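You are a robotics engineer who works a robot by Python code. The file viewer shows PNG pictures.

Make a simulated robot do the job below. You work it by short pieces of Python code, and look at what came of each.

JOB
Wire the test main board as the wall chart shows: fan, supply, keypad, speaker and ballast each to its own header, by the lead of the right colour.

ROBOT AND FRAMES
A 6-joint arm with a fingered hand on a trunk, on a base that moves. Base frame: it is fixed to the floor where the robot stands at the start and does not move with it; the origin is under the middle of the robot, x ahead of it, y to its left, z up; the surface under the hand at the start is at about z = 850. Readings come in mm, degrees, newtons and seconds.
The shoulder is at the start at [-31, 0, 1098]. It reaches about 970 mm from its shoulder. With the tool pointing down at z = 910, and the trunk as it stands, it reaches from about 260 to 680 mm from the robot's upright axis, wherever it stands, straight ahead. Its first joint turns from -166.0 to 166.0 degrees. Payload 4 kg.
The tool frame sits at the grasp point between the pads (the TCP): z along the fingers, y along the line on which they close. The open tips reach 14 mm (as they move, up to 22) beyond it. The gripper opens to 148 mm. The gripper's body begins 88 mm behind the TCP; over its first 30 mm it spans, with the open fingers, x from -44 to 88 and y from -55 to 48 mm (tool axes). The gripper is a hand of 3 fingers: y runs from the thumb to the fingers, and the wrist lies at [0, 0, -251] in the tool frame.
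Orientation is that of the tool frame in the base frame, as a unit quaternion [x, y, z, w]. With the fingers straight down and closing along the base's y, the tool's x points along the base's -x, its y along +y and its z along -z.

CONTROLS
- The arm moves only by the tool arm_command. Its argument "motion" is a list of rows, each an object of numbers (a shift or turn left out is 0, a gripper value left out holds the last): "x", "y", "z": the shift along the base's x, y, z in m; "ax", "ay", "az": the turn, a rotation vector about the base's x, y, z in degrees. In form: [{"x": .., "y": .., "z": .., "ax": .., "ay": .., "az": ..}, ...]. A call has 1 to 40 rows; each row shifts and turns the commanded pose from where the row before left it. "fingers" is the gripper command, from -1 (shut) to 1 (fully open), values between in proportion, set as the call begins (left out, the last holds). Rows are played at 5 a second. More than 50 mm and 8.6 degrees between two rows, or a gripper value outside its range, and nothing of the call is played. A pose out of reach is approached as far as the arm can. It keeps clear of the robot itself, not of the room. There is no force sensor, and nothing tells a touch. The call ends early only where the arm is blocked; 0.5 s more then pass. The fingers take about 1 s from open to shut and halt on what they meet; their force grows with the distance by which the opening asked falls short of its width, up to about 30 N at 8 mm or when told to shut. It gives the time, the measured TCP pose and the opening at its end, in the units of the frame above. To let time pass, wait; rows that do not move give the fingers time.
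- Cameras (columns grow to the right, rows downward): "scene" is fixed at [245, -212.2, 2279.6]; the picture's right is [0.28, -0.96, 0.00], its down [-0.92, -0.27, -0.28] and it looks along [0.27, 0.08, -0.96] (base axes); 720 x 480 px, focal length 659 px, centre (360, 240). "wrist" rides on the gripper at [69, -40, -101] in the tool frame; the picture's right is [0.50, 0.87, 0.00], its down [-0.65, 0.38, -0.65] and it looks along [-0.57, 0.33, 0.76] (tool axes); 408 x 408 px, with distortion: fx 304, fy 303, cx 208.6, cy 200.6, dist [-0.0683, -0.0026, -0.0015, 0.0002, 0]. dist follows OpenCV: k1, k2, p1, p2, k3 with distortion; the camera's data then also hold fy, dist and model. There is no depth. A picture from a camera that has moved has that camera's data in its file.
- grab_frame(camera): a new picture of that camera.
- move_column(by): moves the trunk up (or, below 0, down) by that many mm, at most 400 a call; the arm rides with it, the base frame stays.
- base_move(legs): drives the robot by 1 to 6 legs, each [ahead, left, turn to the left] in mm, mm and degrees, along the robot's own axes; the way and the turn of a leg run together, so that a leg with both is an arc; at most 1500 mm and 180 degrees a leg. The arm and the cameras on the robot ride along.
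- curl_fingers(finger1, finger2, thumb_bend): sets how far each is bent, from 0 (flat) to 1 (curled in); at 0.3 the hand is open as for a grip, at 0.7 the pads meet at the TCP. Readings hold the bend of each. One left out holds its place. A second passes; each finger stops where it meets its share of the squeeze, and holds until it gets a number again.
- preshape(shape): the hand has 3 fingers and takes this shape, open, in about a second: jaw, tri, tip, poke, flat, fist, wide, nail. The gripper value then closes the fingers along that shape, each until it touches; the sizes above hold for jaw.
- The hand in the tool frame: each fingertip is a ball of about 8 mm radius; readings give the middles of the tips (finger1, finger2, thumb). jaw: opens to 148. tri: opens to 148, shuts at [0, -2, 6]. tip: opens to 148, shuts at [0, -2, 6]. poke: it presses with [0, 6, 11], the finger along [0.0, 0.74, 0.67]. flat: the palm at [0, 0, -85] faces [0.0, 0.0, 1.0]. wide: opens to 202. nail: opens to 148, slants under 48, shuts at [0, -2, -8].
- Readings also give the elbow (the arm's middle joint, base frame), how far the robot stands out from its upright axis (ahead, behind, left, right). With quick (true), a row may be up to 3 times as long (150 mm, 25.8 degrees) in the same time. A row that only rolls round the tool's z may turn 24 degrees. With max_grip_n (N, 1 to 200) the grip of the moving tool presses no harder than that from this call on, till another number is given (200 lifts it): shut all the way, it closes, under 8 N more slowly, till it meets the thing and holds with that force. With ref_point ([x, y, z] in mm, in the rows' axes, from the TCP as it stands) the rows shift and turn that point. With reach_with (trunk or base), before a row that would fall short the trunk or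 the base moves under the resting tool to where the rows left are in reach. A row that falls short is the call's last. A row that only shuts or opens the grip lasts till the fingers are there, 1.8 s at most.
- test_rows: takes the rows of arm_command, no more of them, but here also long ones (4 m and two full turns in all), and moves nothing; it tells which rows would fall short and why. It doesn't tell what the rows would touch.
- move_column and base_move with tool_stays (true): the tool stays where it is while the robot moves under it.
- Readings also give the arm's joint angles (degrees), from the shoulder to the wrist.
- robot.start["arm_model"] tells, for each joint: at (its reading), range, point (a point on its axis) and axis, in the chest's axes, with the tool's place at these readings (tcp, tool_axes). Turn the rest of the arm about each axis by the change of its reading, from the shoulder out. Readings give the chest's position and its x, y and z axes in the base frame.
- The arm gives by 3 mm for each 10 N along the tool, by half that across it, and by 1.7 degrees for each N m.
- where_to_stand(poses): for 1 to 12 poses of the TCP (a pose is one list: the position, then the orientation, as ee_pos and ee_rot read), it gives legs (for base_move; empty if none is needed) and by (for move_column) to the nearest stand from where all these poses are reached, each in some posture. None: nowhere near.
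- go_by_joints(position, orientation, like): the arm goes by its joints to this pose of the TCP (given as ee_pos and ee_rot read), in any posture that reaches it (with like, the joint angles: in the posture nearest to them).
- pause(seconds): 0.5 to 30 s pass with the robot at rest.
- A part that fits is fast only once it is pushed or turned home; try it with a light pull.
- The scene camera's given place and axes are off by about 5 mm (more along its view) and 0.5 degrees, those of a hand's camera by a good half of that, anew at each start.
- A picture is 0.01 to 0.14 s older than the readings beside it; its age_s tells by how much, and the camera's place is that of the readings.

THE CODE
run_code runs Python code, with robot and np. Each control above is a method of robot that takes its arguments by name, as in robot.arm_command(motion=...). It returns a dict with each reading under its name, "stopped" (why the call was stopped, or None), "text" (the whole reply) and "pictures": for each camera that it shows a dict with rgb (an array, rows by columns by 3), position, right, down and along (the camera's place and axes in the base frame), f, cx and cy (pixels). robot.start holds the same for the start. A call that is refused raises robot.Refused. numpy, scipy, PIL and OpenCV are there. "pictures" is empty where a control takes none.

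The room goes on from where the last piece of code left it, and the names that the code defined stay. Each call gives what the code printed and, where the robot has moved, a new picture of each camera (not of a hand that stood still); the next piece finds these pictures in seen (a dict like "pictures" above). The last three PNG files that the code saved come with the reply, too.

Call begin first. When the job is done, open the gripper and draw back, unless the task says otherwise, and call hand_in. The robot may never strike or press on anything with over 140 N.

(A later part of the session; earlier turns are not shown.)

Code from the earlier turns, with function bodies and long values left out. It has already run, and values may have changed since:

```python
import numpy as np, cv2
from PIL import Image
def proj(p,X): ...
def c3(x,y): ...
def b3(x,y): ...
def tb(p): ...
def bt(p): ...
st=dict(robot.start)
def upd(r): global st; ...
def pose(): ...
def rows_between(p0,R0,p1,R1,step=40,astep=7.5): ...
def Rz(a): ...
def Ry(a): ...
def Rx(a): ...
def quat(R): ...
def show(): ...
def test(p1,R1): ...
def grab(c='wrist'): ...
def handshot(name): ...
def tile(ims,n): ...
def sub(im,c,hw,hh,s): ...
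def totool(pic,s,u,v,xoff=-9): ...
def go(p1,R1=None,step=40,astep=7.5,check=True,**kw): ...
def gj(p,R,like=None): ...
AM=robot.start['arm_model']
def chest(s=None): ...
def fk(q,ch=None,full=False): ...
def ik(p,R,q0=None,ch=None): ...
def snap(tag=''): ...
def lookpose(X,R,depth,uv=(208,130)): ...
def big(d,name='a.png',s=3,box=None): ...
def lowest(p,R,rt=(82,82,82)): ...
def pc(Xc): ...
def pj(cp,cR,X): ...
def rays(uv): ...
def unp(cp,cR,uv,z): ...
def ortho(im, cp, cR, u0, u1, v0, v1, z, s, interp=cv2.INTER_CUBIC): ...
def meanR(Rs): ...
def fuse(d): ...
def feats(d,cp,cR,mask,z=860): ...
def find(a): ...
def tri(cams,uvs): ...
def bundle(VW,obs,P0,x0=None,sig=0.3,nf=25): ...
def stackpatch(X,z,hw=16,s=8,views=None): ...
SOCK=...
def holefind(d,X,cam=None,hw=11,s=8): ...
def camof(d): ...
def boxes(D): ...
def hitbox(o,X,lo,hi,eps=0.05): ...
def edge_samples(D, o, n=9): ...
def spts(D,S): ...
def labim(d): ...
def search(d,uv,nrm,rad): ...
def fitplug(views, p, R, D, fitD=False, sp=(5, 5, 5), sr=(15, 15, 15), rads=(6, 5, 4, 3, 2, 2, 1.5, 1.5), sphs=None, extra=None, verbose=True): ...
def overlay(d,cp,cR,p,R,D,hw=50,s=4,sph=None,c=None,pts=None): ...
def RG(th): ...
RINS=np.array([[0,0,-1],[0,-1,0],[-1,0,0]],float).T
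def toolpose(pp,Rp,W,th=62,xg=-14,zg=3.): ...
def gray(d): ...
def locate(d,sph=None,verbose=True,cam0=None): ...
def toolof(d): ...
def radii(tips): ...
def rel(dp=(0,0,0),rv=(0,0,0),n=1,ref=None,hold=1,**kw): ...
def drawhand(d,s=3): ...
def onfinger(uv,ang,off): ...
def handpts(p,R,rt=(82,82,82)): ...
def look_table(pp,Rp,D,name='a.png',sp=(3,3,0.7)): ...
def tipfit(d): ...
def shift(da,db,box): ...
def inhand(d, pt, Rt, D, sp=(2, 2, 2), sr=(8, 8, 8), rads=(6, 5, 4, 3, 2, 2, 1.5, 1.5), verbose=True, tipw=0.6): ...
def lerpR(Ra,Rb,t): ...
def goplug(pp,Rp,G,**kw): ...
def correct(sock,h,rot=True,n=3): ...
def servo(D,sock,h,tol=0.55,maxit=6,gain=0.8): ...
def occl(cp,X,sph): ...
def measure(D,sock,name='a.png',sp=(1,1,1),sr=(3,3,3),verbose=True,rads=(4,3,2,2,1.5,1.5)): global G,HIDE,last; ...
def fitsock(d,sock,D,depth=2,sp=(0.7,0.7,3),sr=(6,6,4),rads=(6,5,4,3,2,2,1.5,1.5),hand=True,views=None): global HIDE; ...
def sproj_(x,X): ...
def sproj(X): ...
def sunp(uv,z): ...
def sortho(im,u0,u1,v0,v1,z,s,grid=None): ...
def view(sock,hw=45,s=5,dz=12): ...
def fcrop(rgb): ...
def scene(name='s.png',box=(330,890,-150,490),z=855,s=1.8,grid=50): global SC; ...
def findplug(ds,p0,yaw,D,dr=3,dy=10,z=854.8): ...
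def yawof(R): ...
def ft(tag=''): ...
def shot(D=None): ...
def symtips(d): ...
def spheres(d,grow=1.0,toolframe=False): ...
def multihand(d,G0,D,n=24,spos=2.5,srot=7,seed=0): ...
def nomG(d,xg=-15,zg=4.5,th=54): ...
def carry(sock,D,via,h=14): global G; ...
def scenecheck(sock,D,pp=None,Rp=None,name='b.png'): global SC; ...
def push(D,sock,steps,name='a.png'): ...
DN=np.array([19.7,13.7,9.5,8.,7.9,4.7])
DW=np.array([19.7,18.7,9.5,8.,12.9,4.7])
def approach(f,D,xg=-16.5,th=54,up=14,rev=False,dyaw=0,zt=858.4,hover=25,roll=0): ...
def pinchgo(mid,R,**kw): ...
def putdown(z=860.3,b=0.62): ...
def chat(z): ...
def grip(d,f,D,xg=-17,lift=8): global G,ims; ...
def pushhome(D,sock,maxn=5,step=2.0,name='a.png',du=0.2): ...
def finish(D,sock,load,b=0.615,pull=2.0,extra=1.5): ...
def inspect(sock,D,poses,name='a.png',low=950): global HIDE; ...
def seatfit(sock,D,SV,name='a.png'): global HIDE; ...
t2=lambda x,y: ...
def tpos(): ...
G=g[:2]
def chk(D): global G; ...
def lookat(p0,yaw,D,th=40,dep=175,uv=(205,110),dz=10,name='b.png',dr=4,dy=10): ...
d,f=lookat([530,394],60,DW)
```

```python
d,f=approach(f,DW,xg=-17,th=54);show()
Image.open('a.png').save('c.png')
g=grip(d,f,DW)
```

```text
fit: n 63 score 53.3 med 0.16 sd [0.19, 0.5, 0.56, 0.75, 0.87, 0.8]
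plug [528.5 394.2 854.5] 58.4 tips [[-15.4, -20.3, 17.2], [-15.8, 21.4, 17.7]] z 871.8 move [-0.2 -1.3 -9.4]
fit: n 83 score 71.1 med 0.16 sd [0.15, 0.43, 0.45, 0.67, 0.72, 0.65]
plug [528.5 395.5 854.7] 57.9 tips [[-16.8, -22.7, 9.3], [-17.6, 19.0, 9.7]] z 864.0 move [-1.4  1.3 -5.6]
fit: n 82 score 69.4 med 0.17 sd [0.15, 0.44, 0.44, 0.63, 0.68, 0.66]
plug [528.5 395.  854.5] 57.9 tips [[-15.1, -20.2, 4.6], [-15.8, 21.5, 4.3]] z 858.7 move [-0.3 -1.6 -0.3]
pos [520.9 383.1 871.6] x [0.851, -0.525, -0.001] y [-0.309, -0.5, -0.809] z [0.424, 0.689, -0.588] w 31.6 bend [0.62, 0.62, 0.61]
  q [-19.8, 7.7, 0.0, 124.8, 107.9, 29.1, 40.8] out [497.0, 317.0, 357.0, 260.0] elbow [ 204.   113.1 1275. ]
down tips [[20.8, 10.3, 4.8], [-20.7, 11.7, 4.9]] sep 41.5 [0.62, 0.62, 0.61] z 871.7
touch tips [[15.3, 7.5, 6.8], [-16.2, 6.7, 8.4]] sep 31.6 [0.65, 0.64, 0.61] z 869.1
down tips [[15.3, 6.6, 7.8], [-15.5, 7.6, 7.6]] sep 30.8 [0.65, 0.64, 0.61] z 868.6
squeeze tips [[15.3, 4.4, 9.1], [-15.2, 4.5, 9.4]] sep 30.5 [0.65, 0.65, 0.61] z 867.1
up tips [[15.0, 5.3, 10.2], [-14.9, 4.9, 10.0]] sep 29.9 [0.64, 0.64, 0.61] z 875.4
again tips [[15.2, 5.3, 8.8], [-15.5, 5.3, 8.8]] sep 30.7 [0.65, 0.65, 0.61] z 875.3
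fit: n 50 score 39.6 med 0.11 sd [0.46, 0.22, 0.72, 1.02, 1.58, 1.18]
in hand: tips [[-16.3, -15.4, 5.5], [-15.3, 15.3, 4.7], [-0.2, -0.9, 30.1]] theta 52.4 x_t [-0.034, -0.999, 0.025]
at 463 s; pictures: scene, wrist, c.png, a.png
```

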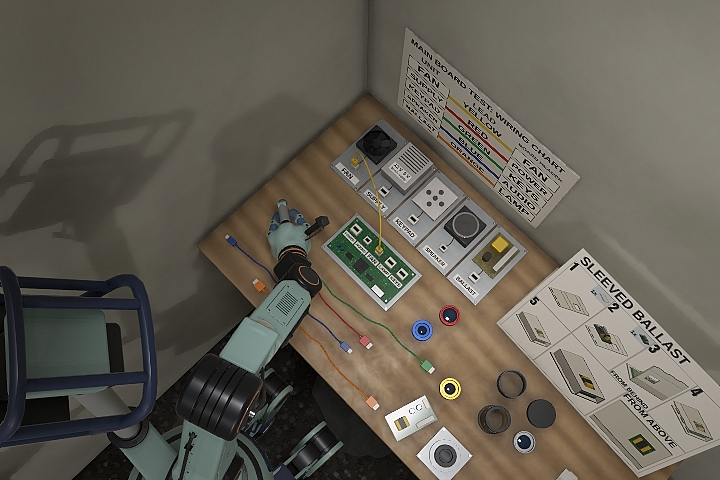

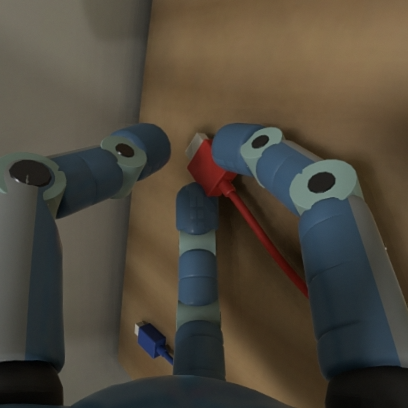

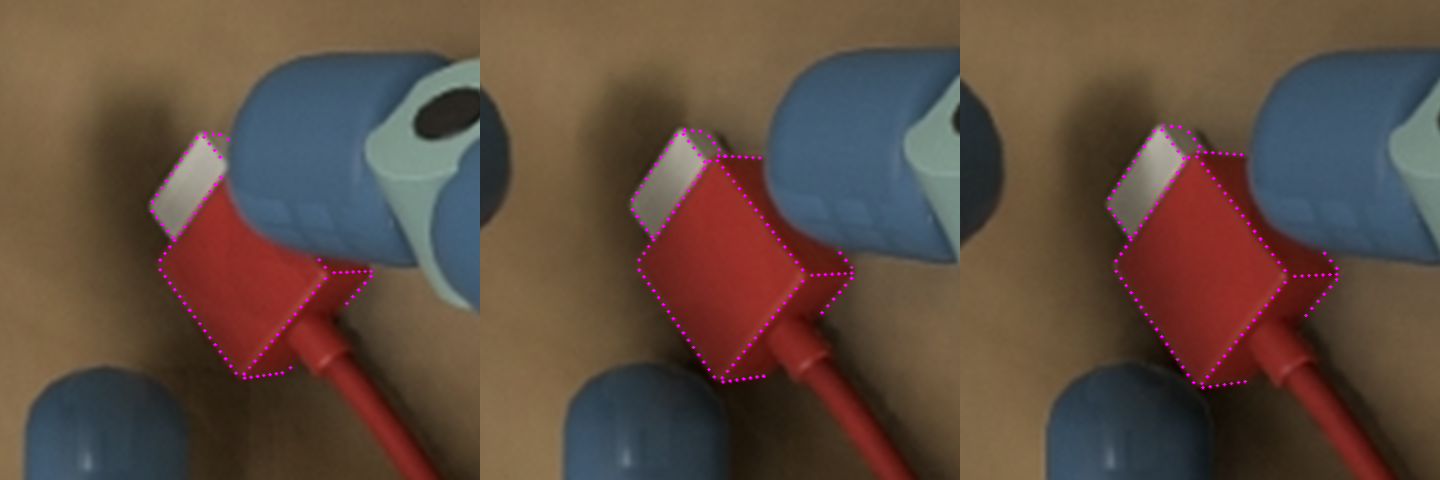

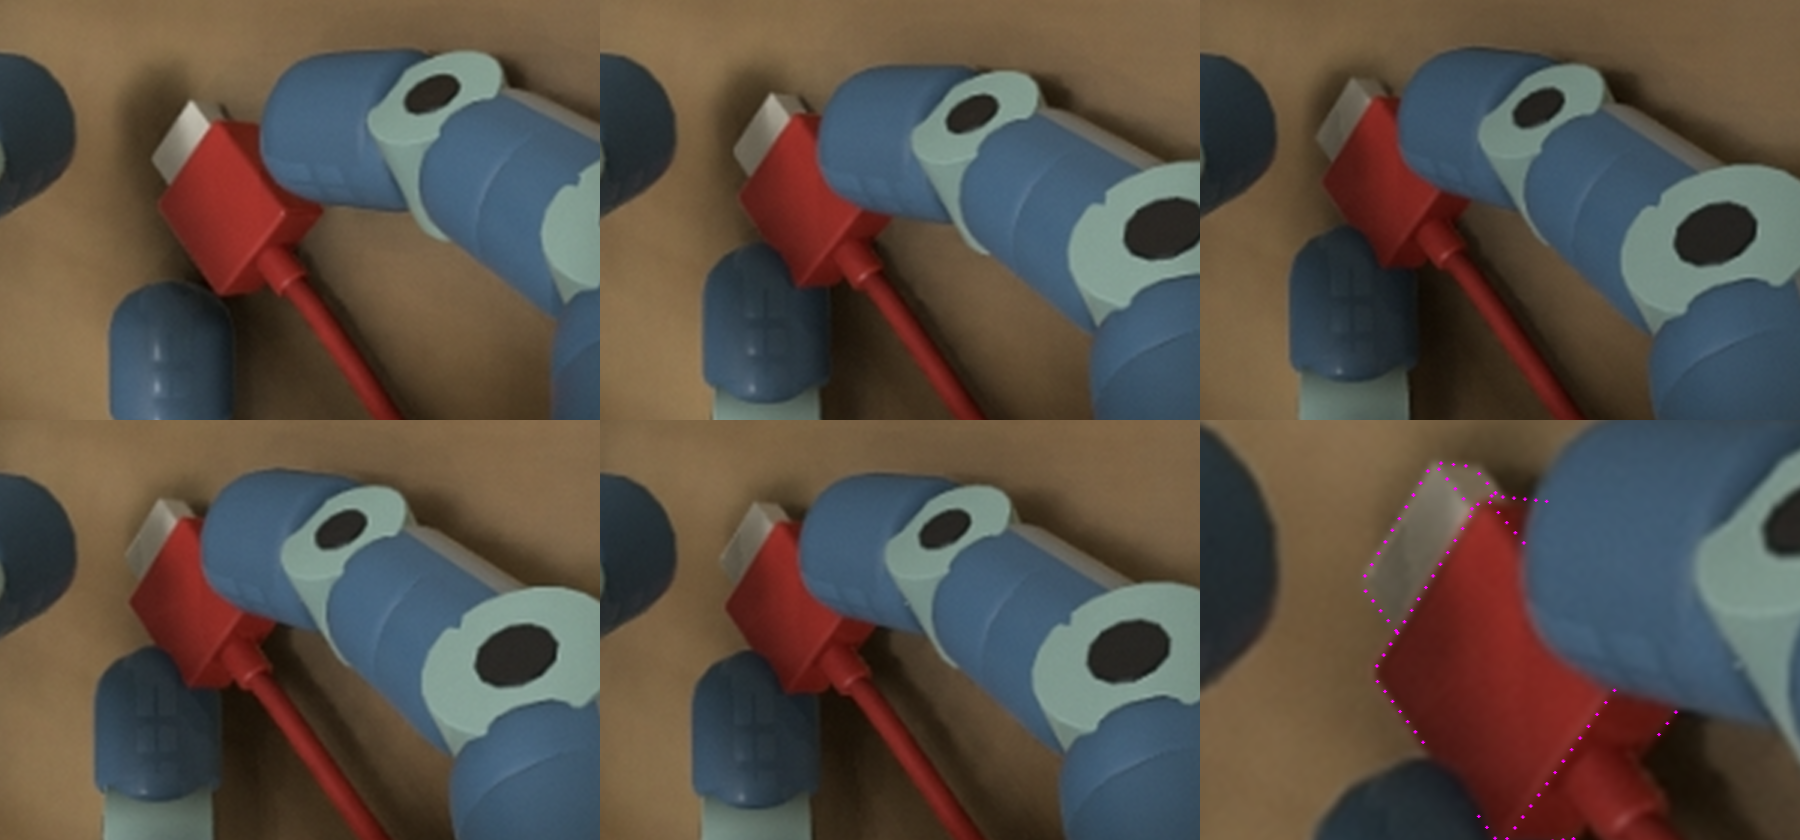

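```python
carry('POWER',DW,[(0,[525,385,885]),(0.33,[530,350,910]),(0.66,[550,300,920]),(1,[590,250,920])])
scene('b.png')
```

```text
fit: n 53 score 39.5 med 0.24 sd [0.46, 0.23, 0.76, 0.94, 1.48, 1.18]
in hand: tips [[-17.6, -15.8, 6.2], [-15.6, 15.4, 3.6], [-2.0, -0.2, 30.2]] theta 55.5 x_t [-0.043, -0.998, 0.053]
 tips [[15.8, 4.9, 7.7], [-15.5, 5.3, 8.8]] sep 31.3 [0.65, 0.65, 0.61] z 941.3
locate: n 123 in 115 med 0.13 corr [0.45, -0.47, -0.39, 0.01, -0.08, 0.04] sd [0.06, 0.06, 0.09]
fit: n 55 score 39.8 med 0.32 sd [0.44, 0.22, 0.73, 0.9, 1.51, 1.2]
in hand: tips [[-17.6, -15.9, 6.0], [-15.6, 15.3, 3.7], [-1.9, -0.4, 30.0]] theta 55.3 x_t [-0.042, -0.998, 0.043]
nose-socket [-0.09, -0.71, 15.06] turn [-0.3, 0.2, -0.3] score 40 nloc 115 tool [596.9, 244.2, 920.5] G [-1.0, -0.4, 24.6]
[-21.5, 2.5, 0.0, 110.3, -31.4, 23.8, 43.1]
at 473 s; pictures: scene, wrist, a.png, b.png
```

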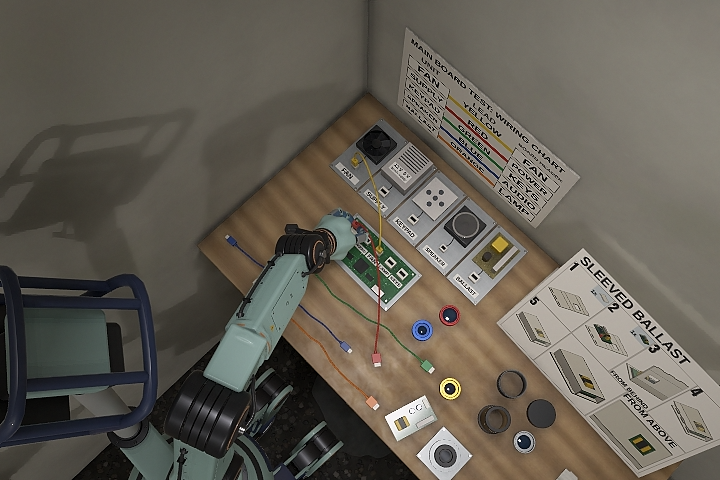

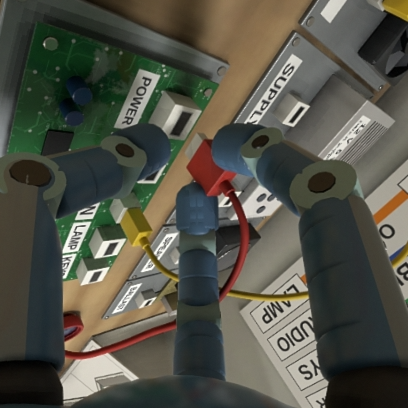

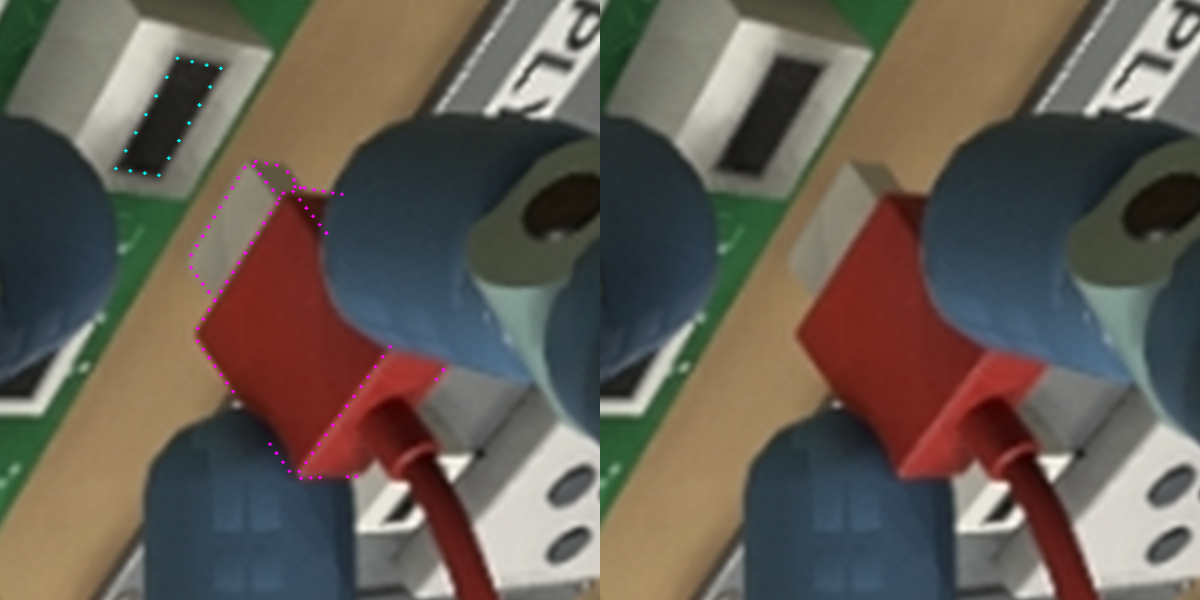

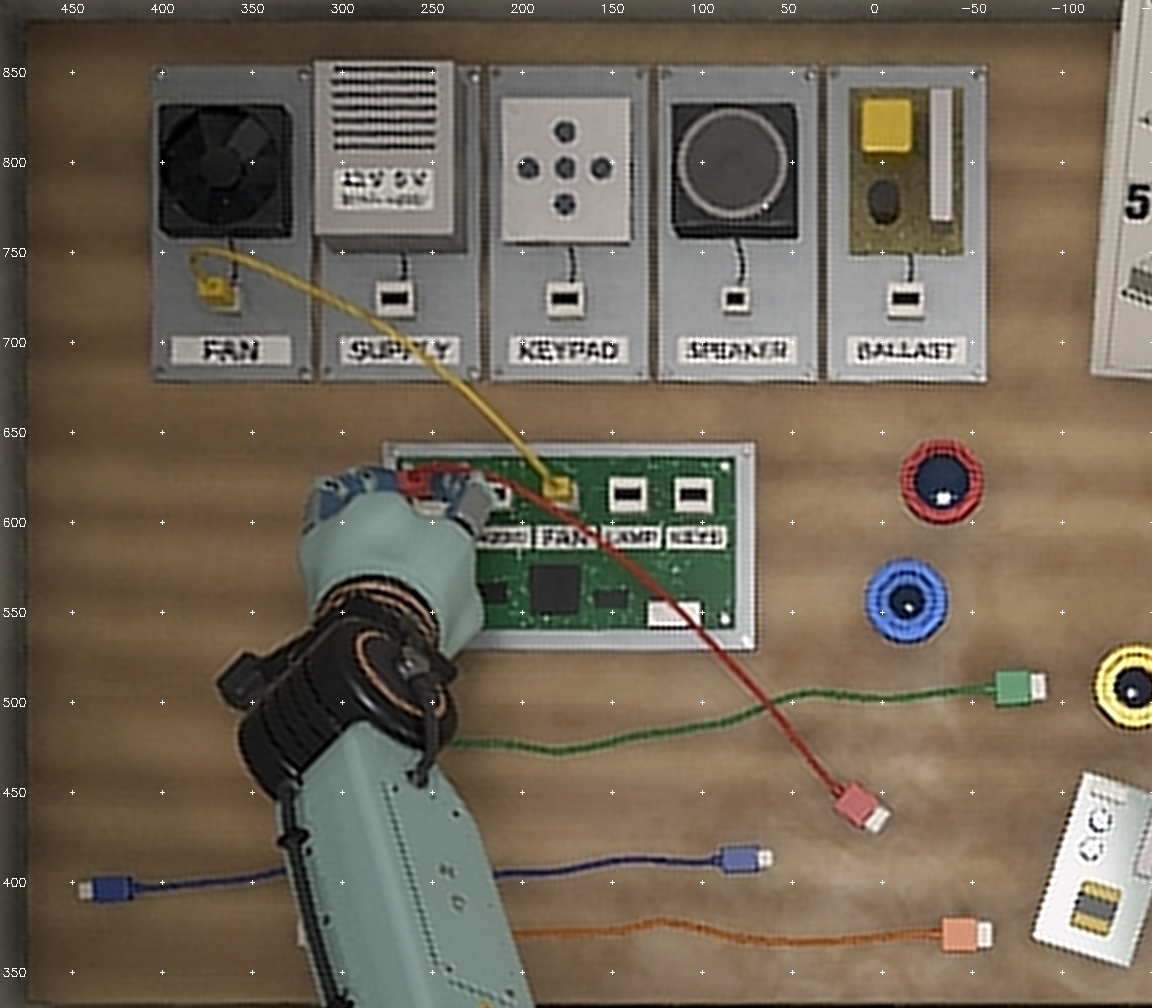

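```python
def servo(D,sock,h,tol=0.6,maxit=6,gain=0.65,bias=(0.7,-0.4)):
    for i in range(maxit):
        e=SOCK[sock]+[bias[0],bias[1],h]-last['nose']
        if np.hypot(e[0],e[1])<tol and abs(e[2])<1.0: return True
        rel(e*[gain,gain,0.9],n=2,hold=2);measure(D,sock,verbose=False,sr=(1,1,1),sp=(.5,.5,.5))
    return False
print(servo(DW,'POWER',5,1.0));print(servo(DW,'POWER',2.0))
push(DW,'POWER',[2,2,[0.4,0,-2],[0.4,0,-2]])
```

```text
nose-socket [-0.98, -1.5, 4.25] turn [0.1, -0.3, -0.3] score 42 nloc 118 tool [596.3, 243.6, 909.7] G [-1.0, -0.4, 24.6]
nose-socket [1.03, -1.16, 6.13] turn [0.2, -0.1, -0.2] score 37 nloc 107 tool [598.2, 244.0, 911.5] G [-1.0, -0.4, 24.5]
nose-socket [1.28, -0.88, 4.38] turn [0.2, -0.3, -0.2] score 39 nloc 101 tool [598.5, 244.3, 909.9] G [-1.1, -0.4, 24.6]
True
nose-socket [0.3, 0.7, 2.15] turn [0.2, -0.6, -0.1] score 39 nloc 109 tool [597.6, 245.8, 907.7] G [-1.0, -0.5, 24.6]
nose-socket [0.37, -0.91, 1.83] turn [0.1, -0.8, -0.1] score 40 nloc 128 tool [597.7, 244.2, 907.4] G [-1.0, -0.5, 24.6]
nose-socket [-0.49, -0.09, 2.03] turn [0.0, -0.9, -0.1] score 41 nloc 116 tool [596.9, 245.0, 907.6] G [-1.0, -0.5, 24.6]
nose-socket [1.08, -0.22, 1.91] turn [0.1, -1.1, -0.1] score 40 nloc 117 tool [598.5, 244.9, 907.4] G [-1.0, -0.5, 24.5]
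True
nose-socket [1.59, -0.59, -0.26] turn [0.7, 0.6, 0.5] score 35 nloc 113 tool [598.5, 244.8, 905.2] G [-1.3, -0.2, 24.7]
    tips [[15.8, 4.9, 7.7], [-15.5, 5.3, 8.8]] sep 31.3 [0.65, 0.65, 0.61] z 904.9
nose-socket [2.43, -1.32, -1.94] turn [0.7, 1.3, 1.1] score 34 nloc 113 tool [598.9, 244.1, 903.3] G [-1.3, 0.2, 24.7]
    tips [[15.8, 4.9, 7.7], [-15.5, 5.3, 8.8]] sep 31.3 [0.65, 0.65, 0.61] z 904.0
nose-socket [2.58, -1.32, -2.75] turn [1.5, 1.1, 1.9] score 32 nloc 116 tool [599.1, 244.5, 902.1] G [-1.5, 0.3, 24.2]
    tips [[15.8, 4.9, 7.7], [-15.1, 5.0, 7.4]] sep 30.9 [0.65, 0.65, 0.61] z 903.2
nose-socket [3.02, -1.61, -3.36] turn [-0.1, -0.7, 2.9] score 29 nloc 106 tool [599.7, 244.2, 901.1] G [-1.8, 0.5, 24.0]
    tips [[14.1, 5.8, 8.0], [-15.1, 5.0, 7.4]] sep 29.2 [0.65, 0.65, 0.61] z 901.3
at 483 s; pictures: scene, wrist, a.png
```

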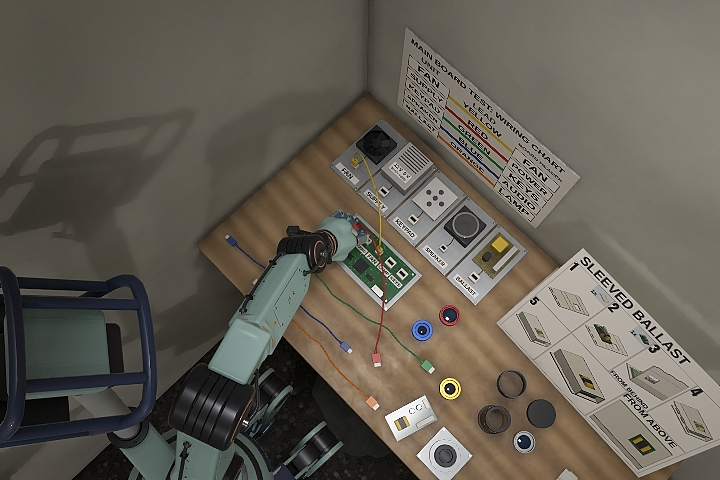

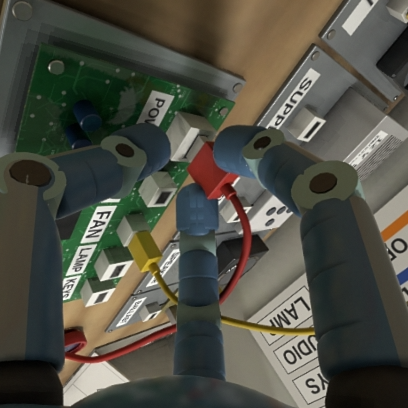

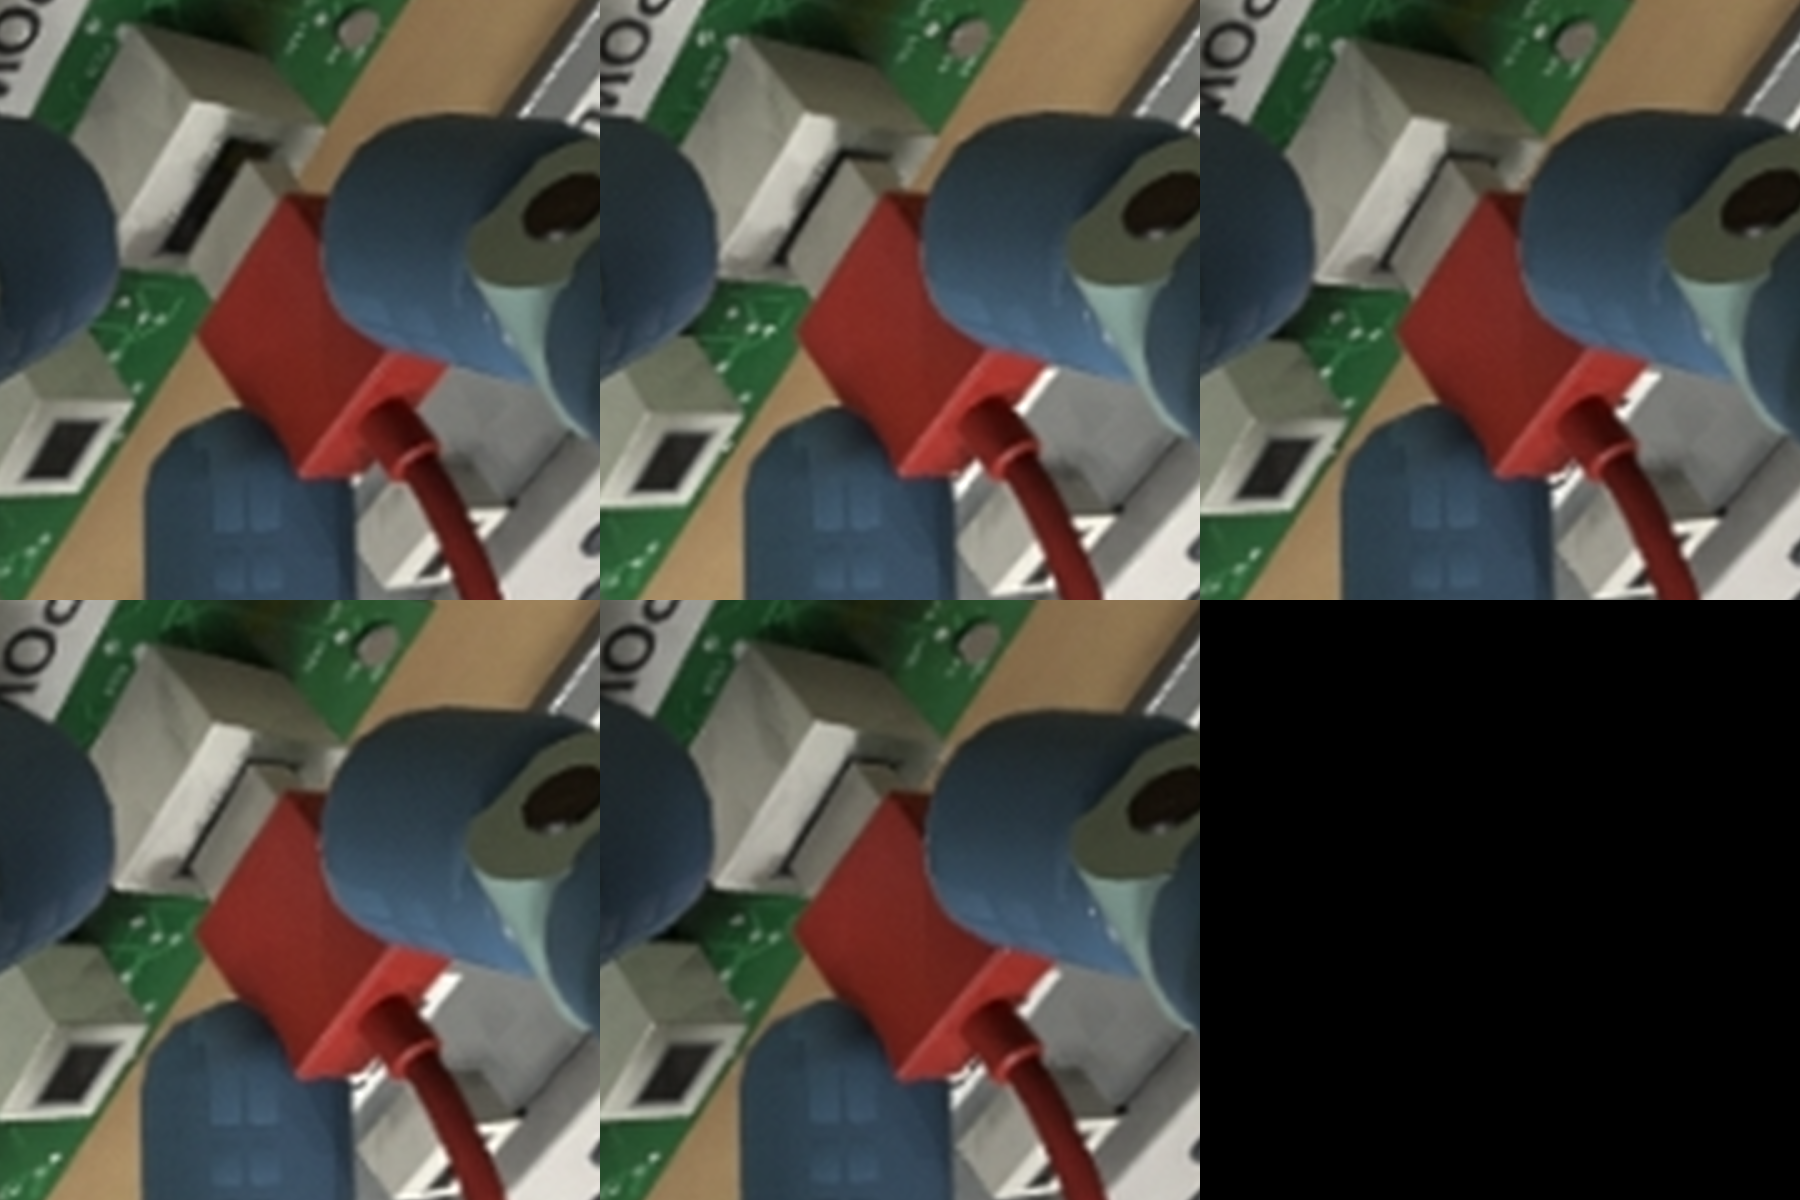

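```python
import inspect as _ins
print(DW,DN,RINS,G)
show()
```

```text
[19.7 18.7  9.5  8.  12.9  4.7] [19.7 13.7  9.5  8.   7.9  4.7] [[ 0.  0. -1.]
 [ 0. -1.  0.]
 [-1.  0.  0.]] (array([-1.8,  0.5, 24. ]), array([[-0. , -1. ,  0.1],
       [-0.6, -0.1, -0.8],
       [ 0.8, -0.1, -0.6]]))
pos [598.6 244.6 901.3] x [-0.047, 0.998, 0.042] y [0.821, 0.014, 0.571] z [0.569, 0.061, -0.82] w 18.2 bend [0.65, 0.65, 0.61]
  q [-21.2, 4.5, 0.0, 111.0, -34.6, 21.7, 46.3] out [551.0, 317.0, 357.0, 260.0] elbow [ 180.4  109.4 1284.1]
at 483 s; pictures: none, as the robot has not moved
```

```python
tot=pushhome(DW,'POWER',5);print(tot)
```

```text
nose-socket [2.95, -1.56, -3.48] turn [-1.2, -1.4, 2.9] score 32 nloc 118 tool [599.7, 244.6, 900.4] G [-2.3, 0.9, 23.5]
    tips [[14.1, 5.8, 8.0], [-16.7, 4.3, 8.7]] sep 30.8 [0.65, 0.64, 0.61] z 900.3
nose-socket [2.91, -1.74, -4.59] turn [-0.7, -2.2, 4.4] score 29 nloc 109 tool [599.8, 244.3, 899.3] G [-2.0, 0.9, 23.5]
    tips [[14.1, 5.8, 8.0], [-15.2, 4.4, 8.1]] sep 29.3 [0.65, 0.64, 0.61] z 899.0
nose-socket [2.96, -1.71, -5.39] turn [-0.3, -1.9, 4.9] score 29 nloc 112 tool [599.8, 244.5, 898.1] G [-2.1, 1.1, 23.2]
    tips [[14.1, 5.8, 8.0], [-15.2, 4.4, 8.1]] sep 29.3 [0.65, 0.64, 0.61] z 897.6
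nose-socket [2.51, -1.38, -8.97] turn [0.6, -2.3, 6.1] score 14 nloc 111 tool [599.6, 245.0, 894.4] G [-2.2, 1.0, 23.0]
    tips [[14.1, 5.8, 8.0], [-15.2, 4.4, 8.1]] sep 29.3 [0.65, 0.64, 0.61] z 894.9
8.0
at 487 s; pictures: scene, wrist, a.png
```

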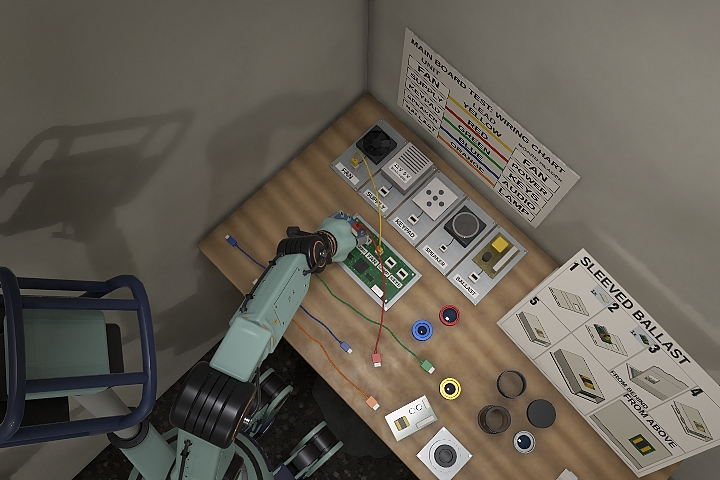

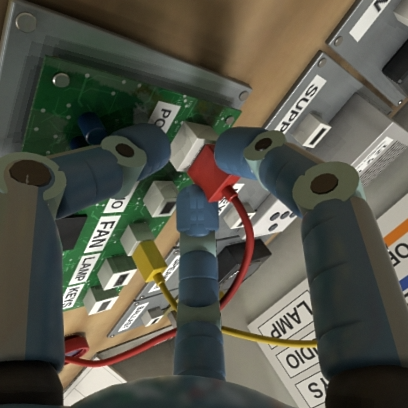

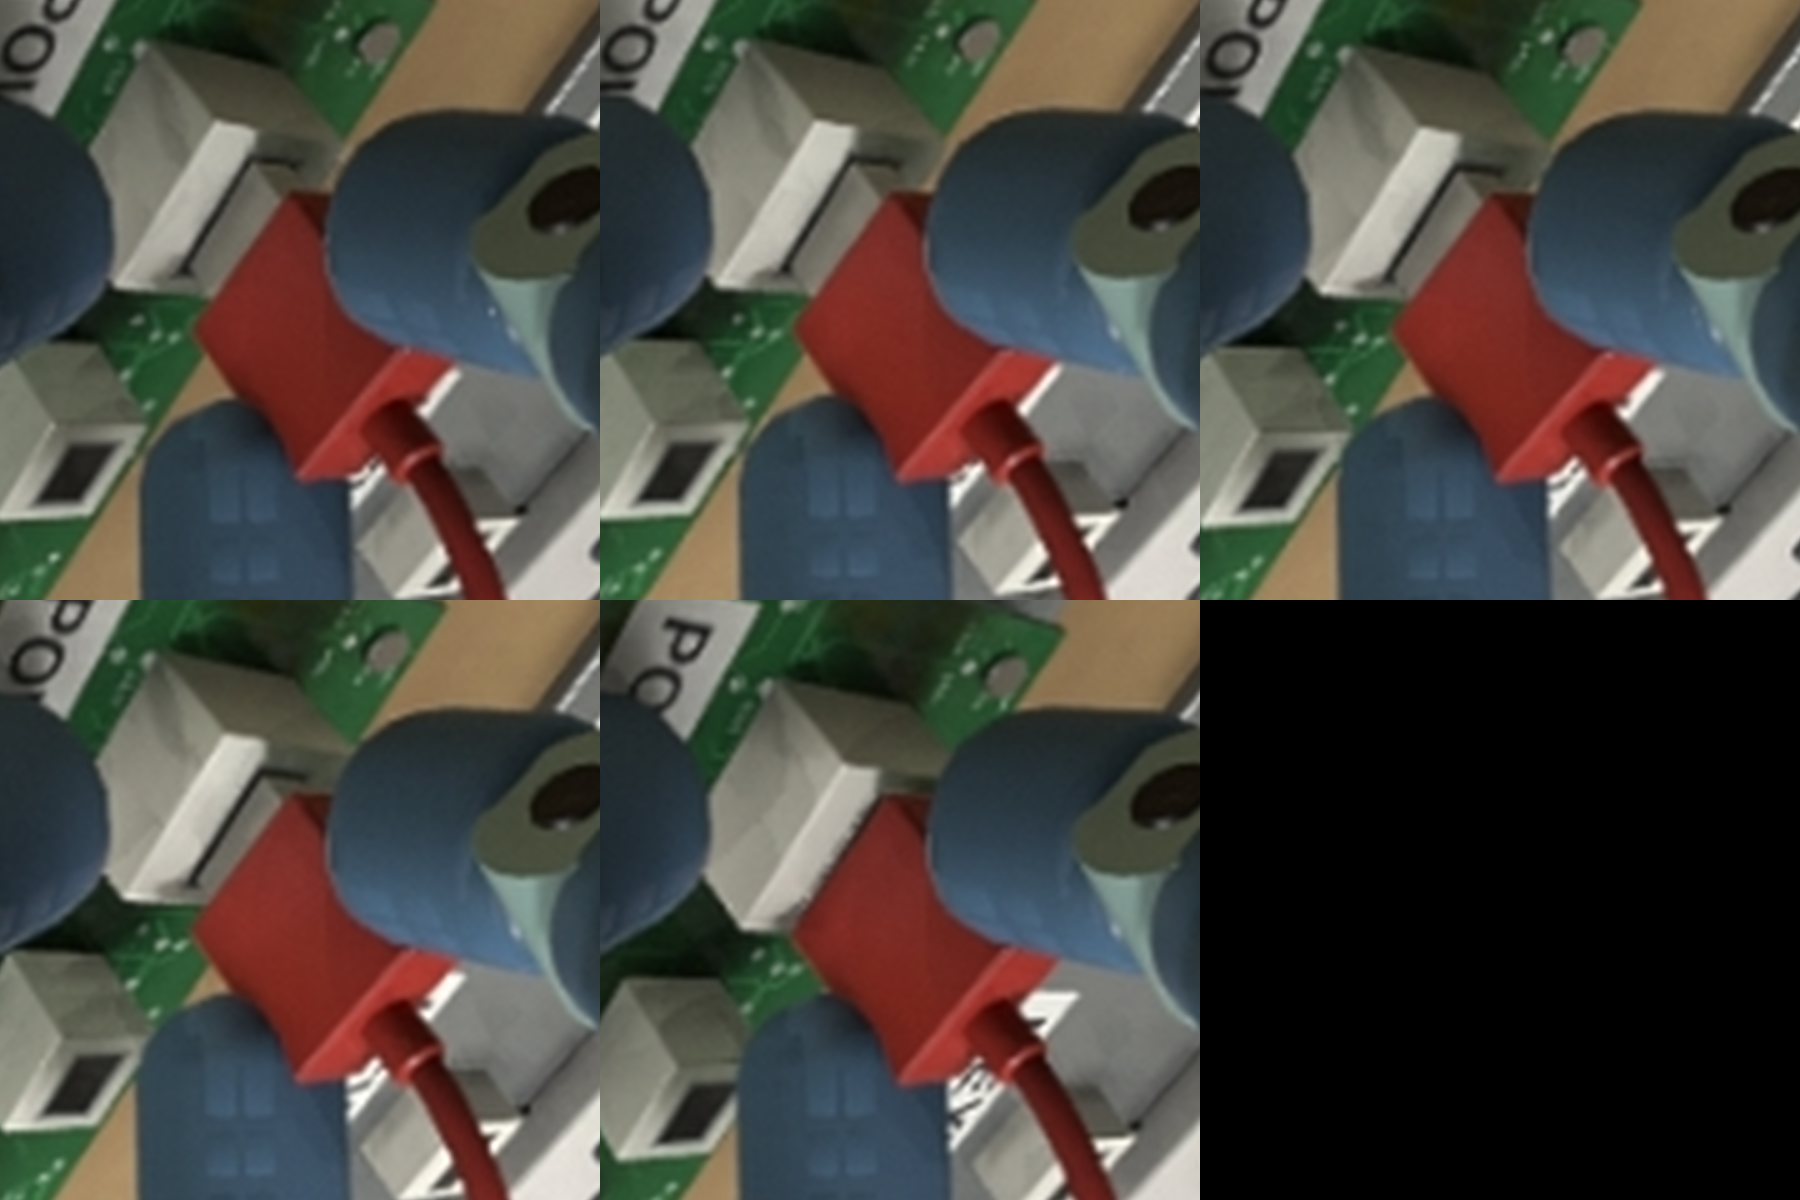

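```python
f=finish(DW,'POWER',3.0,b=0.60)
```

```text
nose-socket [2.53, -1.42, -9.5] turn [1.9, -1.1, 5.4] score 14 nloc 104 tool [599.5, 245.4, 893.4] G [-2.4, 1.2, 22.5]
nose-socket [2.99, -2.05, -7.64] turn [3.4, -1.2, 6.4] score 10 nloc 106 tool [600.6, 244.6, 896.0] G [-2.1, 0.4, 22.8]
open tips [[23.2, 13.0, 6.4], [-23.2, 12.8, 5.7]] sep 46.4 [0.6, 0.6, 0.61] z 895.0
tool [600.6, 244.7, 894.5] tips [[23.2, 13.0, 6.4], [-23.2, 12.8, 5.7]] [0.6, 0.6, 0.61]
fit: n 57 score 42.5 med 0.24 sd [0.33, 0.23, 0.33, 0.71, 1.14, 1.14]
POWER nose-socket [0.17, 0.03, -8.24] lean [0.3, 2.3, 1.9] tips [[-20.8, -22.9, -2.4], [-19.7, 23.5, -2.6], [1.9, -0.8, 27.0]]
at 491 s; pictures: scene, wrist, a.png
```

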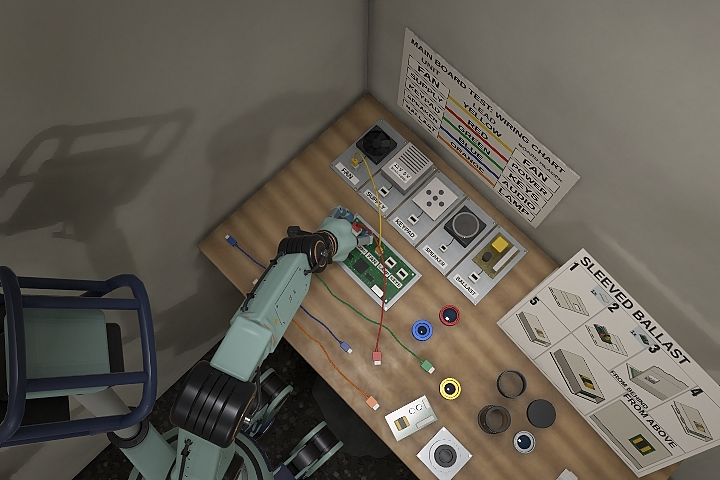

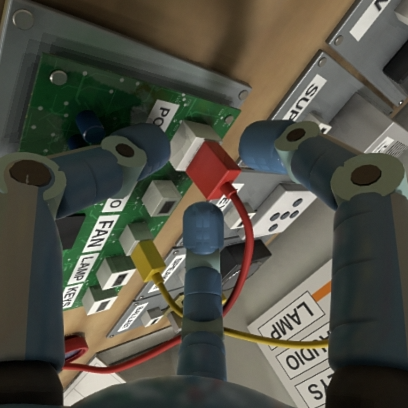

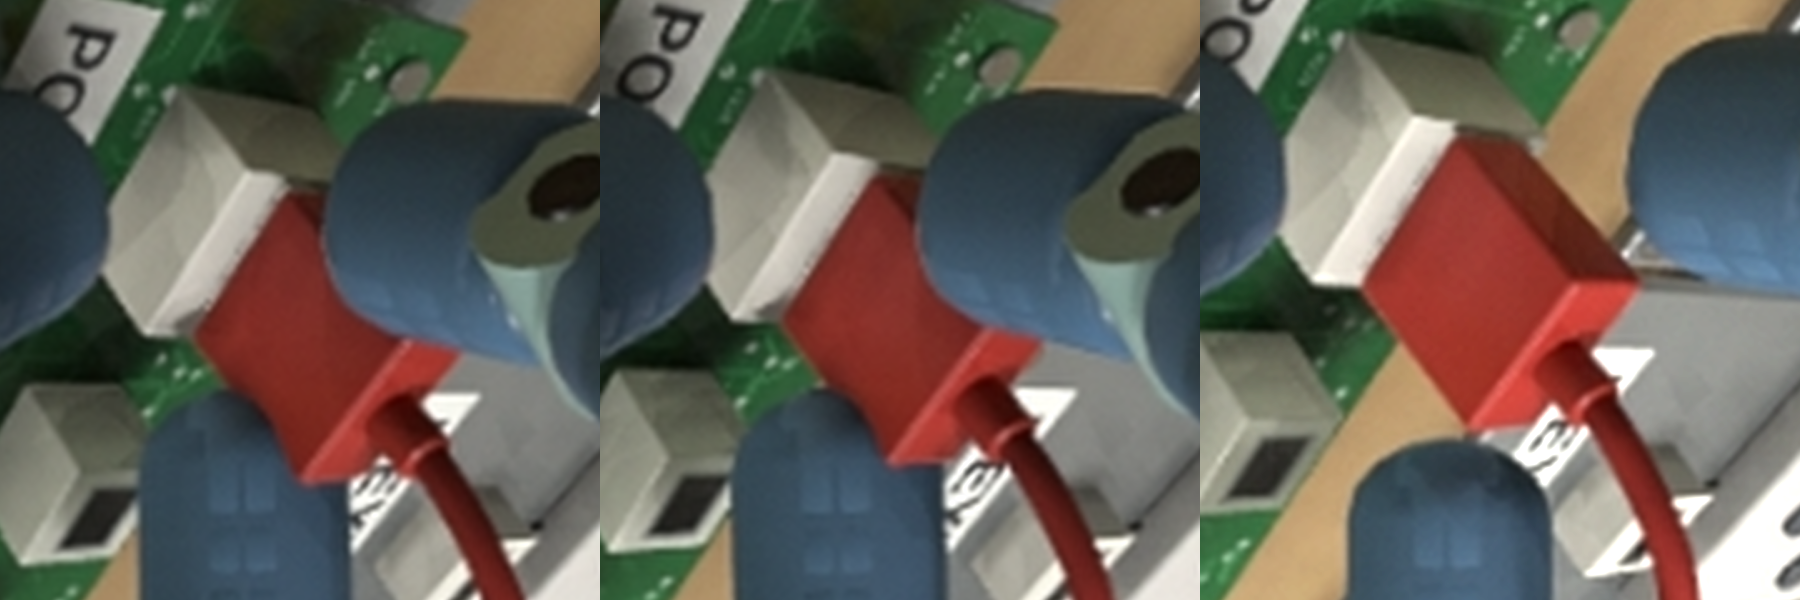

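```python
rel([-25,0,20],n=4);rel([-20,0,40],n=3);rel([-40,0,40],n=3)
show()
scene('b.png')
```

```text
pos [517.2 244.3 991.6] x [-0.046, 0.998, 0.041] y [0.822, 0.015, 0.569] z [0.567, 0.06, -0.821] w 29.0 bend [0.6, 0.6, 0.61]
  q [-28.3, -12.0, 0.0, 116.1, -30.9, 35.0, 44.8] out [474.0, 317.0, 357.0, 260.0] elbow [  87.4   65.6 1311.8]
at 494 s; pictures: scene, wrist, b.png
```

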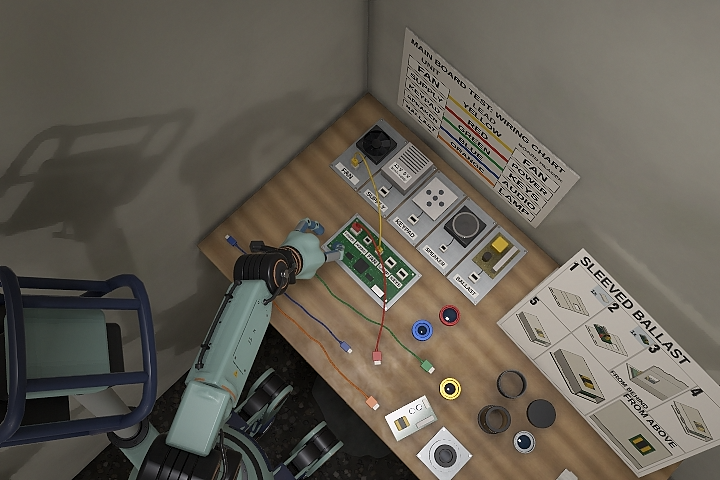

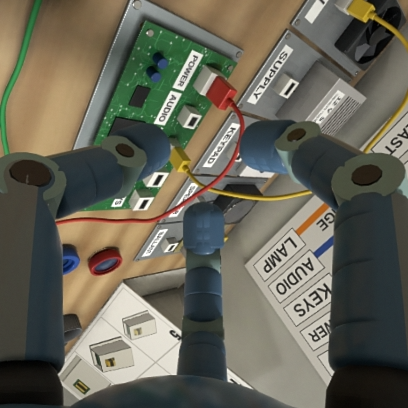

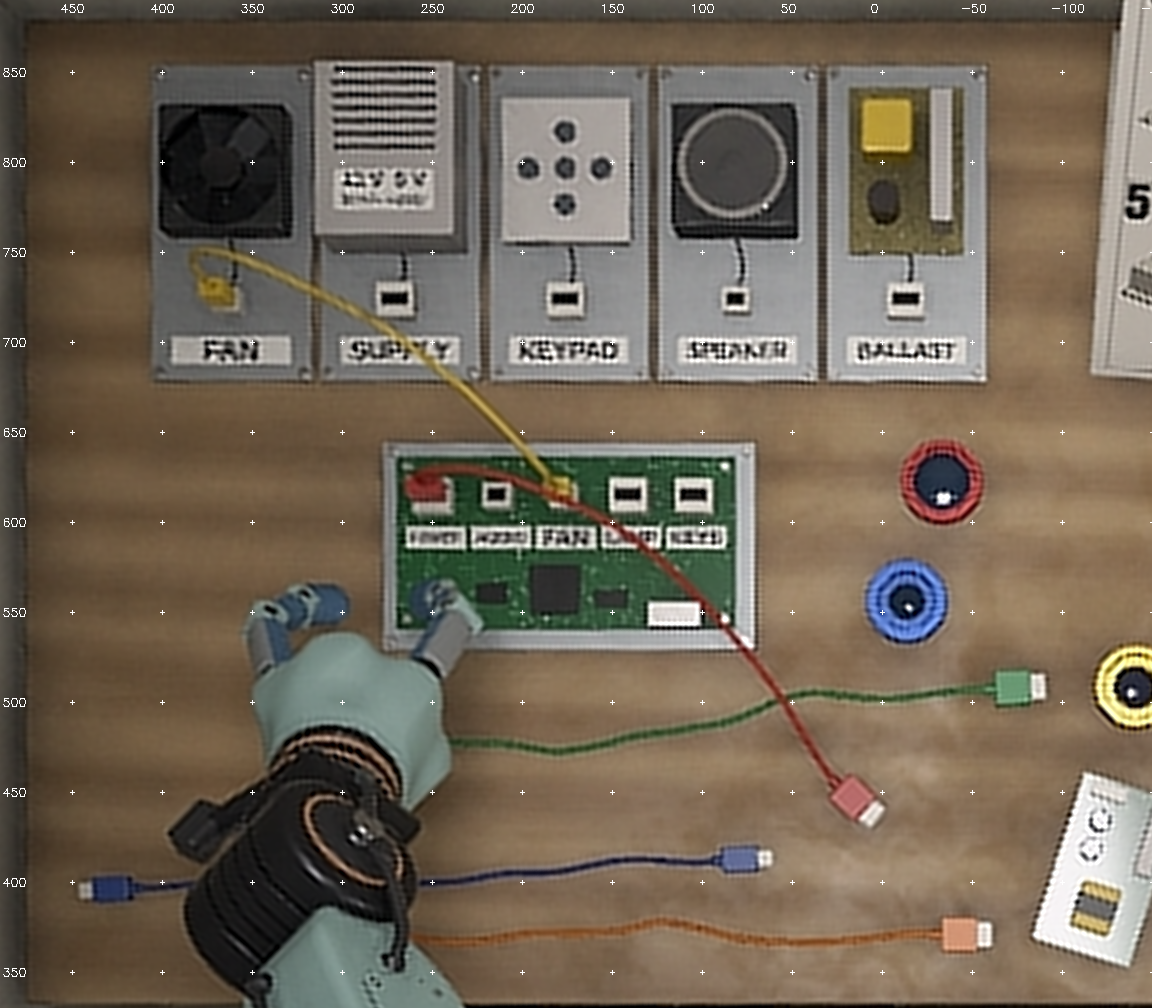

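```python
print(AM['range'])
P=np.array([440.5,8,854.8]);yaw=-127
pt,Rt=toolpose(P,Rz(yaw),DW[1],54,-17);print(pt,lowest(pt,Rt,(24,24,24)),ik(pt,Rt,q0=[-10,20,0,100,20,80,0]))
R=Rz(yaw)@RG(40);p=lookpose([P[0],P[1],855]-Rz(yaw)[:,0]*5,R,175,(205,110))+[0,0,10];print(p,lowest(p,R,(24,24,24)),ik(p,R,q0=[-10,20,0,100,20,80,0]))
print(st['chest'] if 'chest' in st else st.keys())
```

```text
[[-164.0, 164.0], [-84.0, 118.0], [0.0, 0.0], [2.0, 147.0], [-164.0, 164.0], [-115.0, 115.0], [-172.0, 172.0]]
[450.1  20.8 869.4] (np.float64(847.8003546817282), np.float64(247.92474180815645), np.float64(637.315247652722)) (array([-10.9,  24.1,   0. ,  94.7, -34.8,  94.4, -29.1]), np.float64(2.919242567348014e-13))
[473.   46.6 911.7] (np.float64(891.4199383043983), np.float64(240.43040902395882), np.float64(635.0608594611512)) (array([-10.5,  17. ,   0. ,  90.8, -27.8,  91.7, -34.8]), np.float64(1.0134918590290592e-11))
dict_keys(['stopped', 'text', 't', 'ee_pos', 'ee_rot', 'gripper_width', 'shape', 'bend', 'fingertips', 'joint angles', 'elbow', "joints allow a turn about the tool's z of", 'trunk travel left (down, up)', 'robot x, y, heading', 'stands out', 'chest position', 'chest axes', 'pictures'])
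at 494 s; pictures: none, as the robot has not moved
```

```python
p0,R0=pose()
go([490,200,1040],R0)
go([473,50,1020],R)
d,f=lookat([440.5,8],-127,DW,dz=25)
```

```text
look [473.   46.6 926.7] [906. 240. 635.] (array([-10.6,  16.2,   0. ,  89.6, -27.8,  93.6, -35.7]), np.float64(3.6920292128453804e-13))
found [439.9   7.3 854.5] [-130.2   -0.     0.7] score 84
grasp [450.2  19.5 869.1] [847. 240. 646.] (array([ -9.8,  25.1,   0. ,  92.9, -33.1,  95.8, -28.3]), np.float64(2.551927358402443e-13))
at 499 s; pictures: scene, wrist, b.png
```

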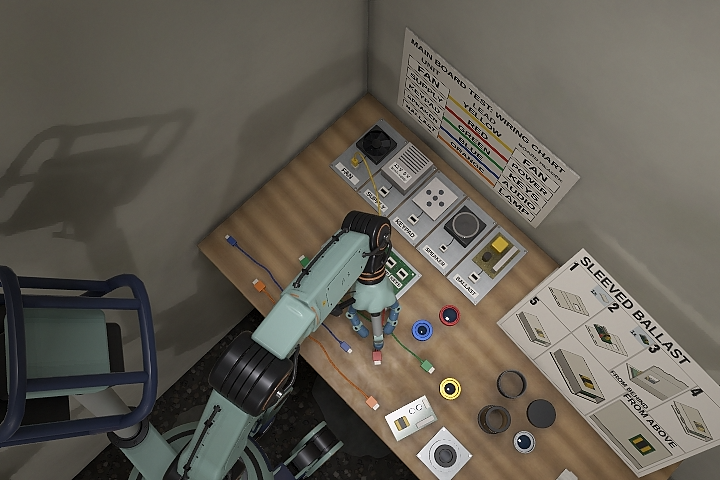

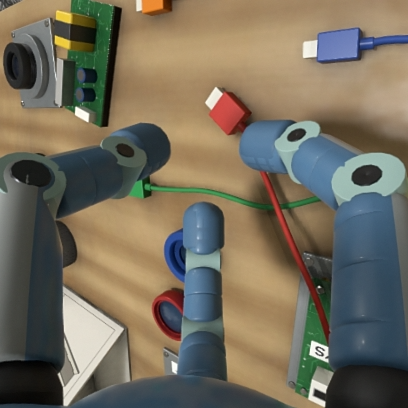

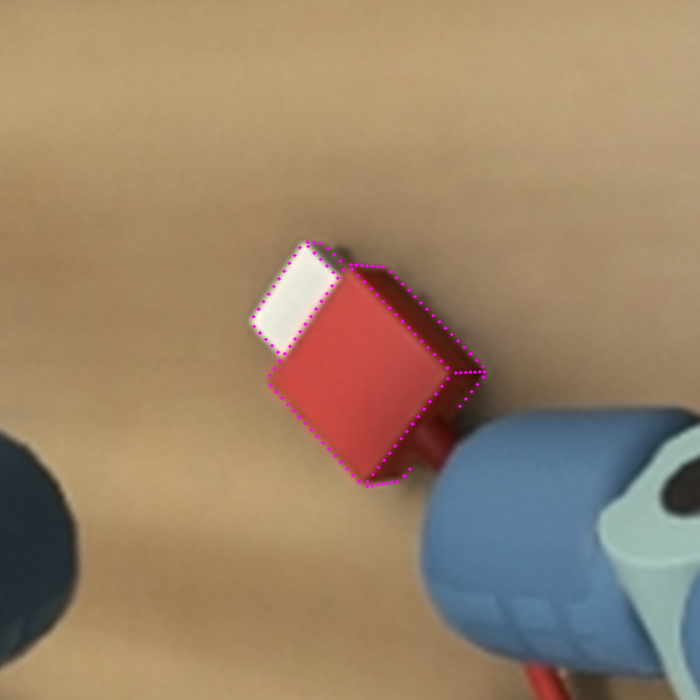

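```python
d,f=approach(f,DW,xg=-17,th=54)
```

```text
fit: n 56 score 44.5 med 0.19 sd [0.15, 0.53, 0.58, 0.81, 0.88, 0.91]
plug [441.1   7.2 854.7] -130.2 tips [[-15.7, -20.6, 20.3], [-15.4, 21.5, 19.4]] z 874.5 move [  0.5   1.3 -12.1]
fit: n 76 score 55.3 med 0.27 sd [0.12, 0.51, 0.5, 0.75, 0.78, 0.65]
plug [440.2   6.4 854.7] -130.6 tips [[-17.5, -23.5, 7.9], [-17.5, 18.6, 6.9]] z 861.9 move [ 1.5 -2.1 -3.5]
fit: n 76 score 55.6 med 0.29 sd [0.11, 0.51, 0.48, 0.72, 0.74, 0.71]
plug [439.3   7.2 854.3] -130.8 tips [[-18.6, -20.4, 4.5], [-19.6, 19.6, 3.7]] z 858.2 move [-1.1 -1.9  0.2]
at 504 s; pictures: scene, wrist, a.png
```

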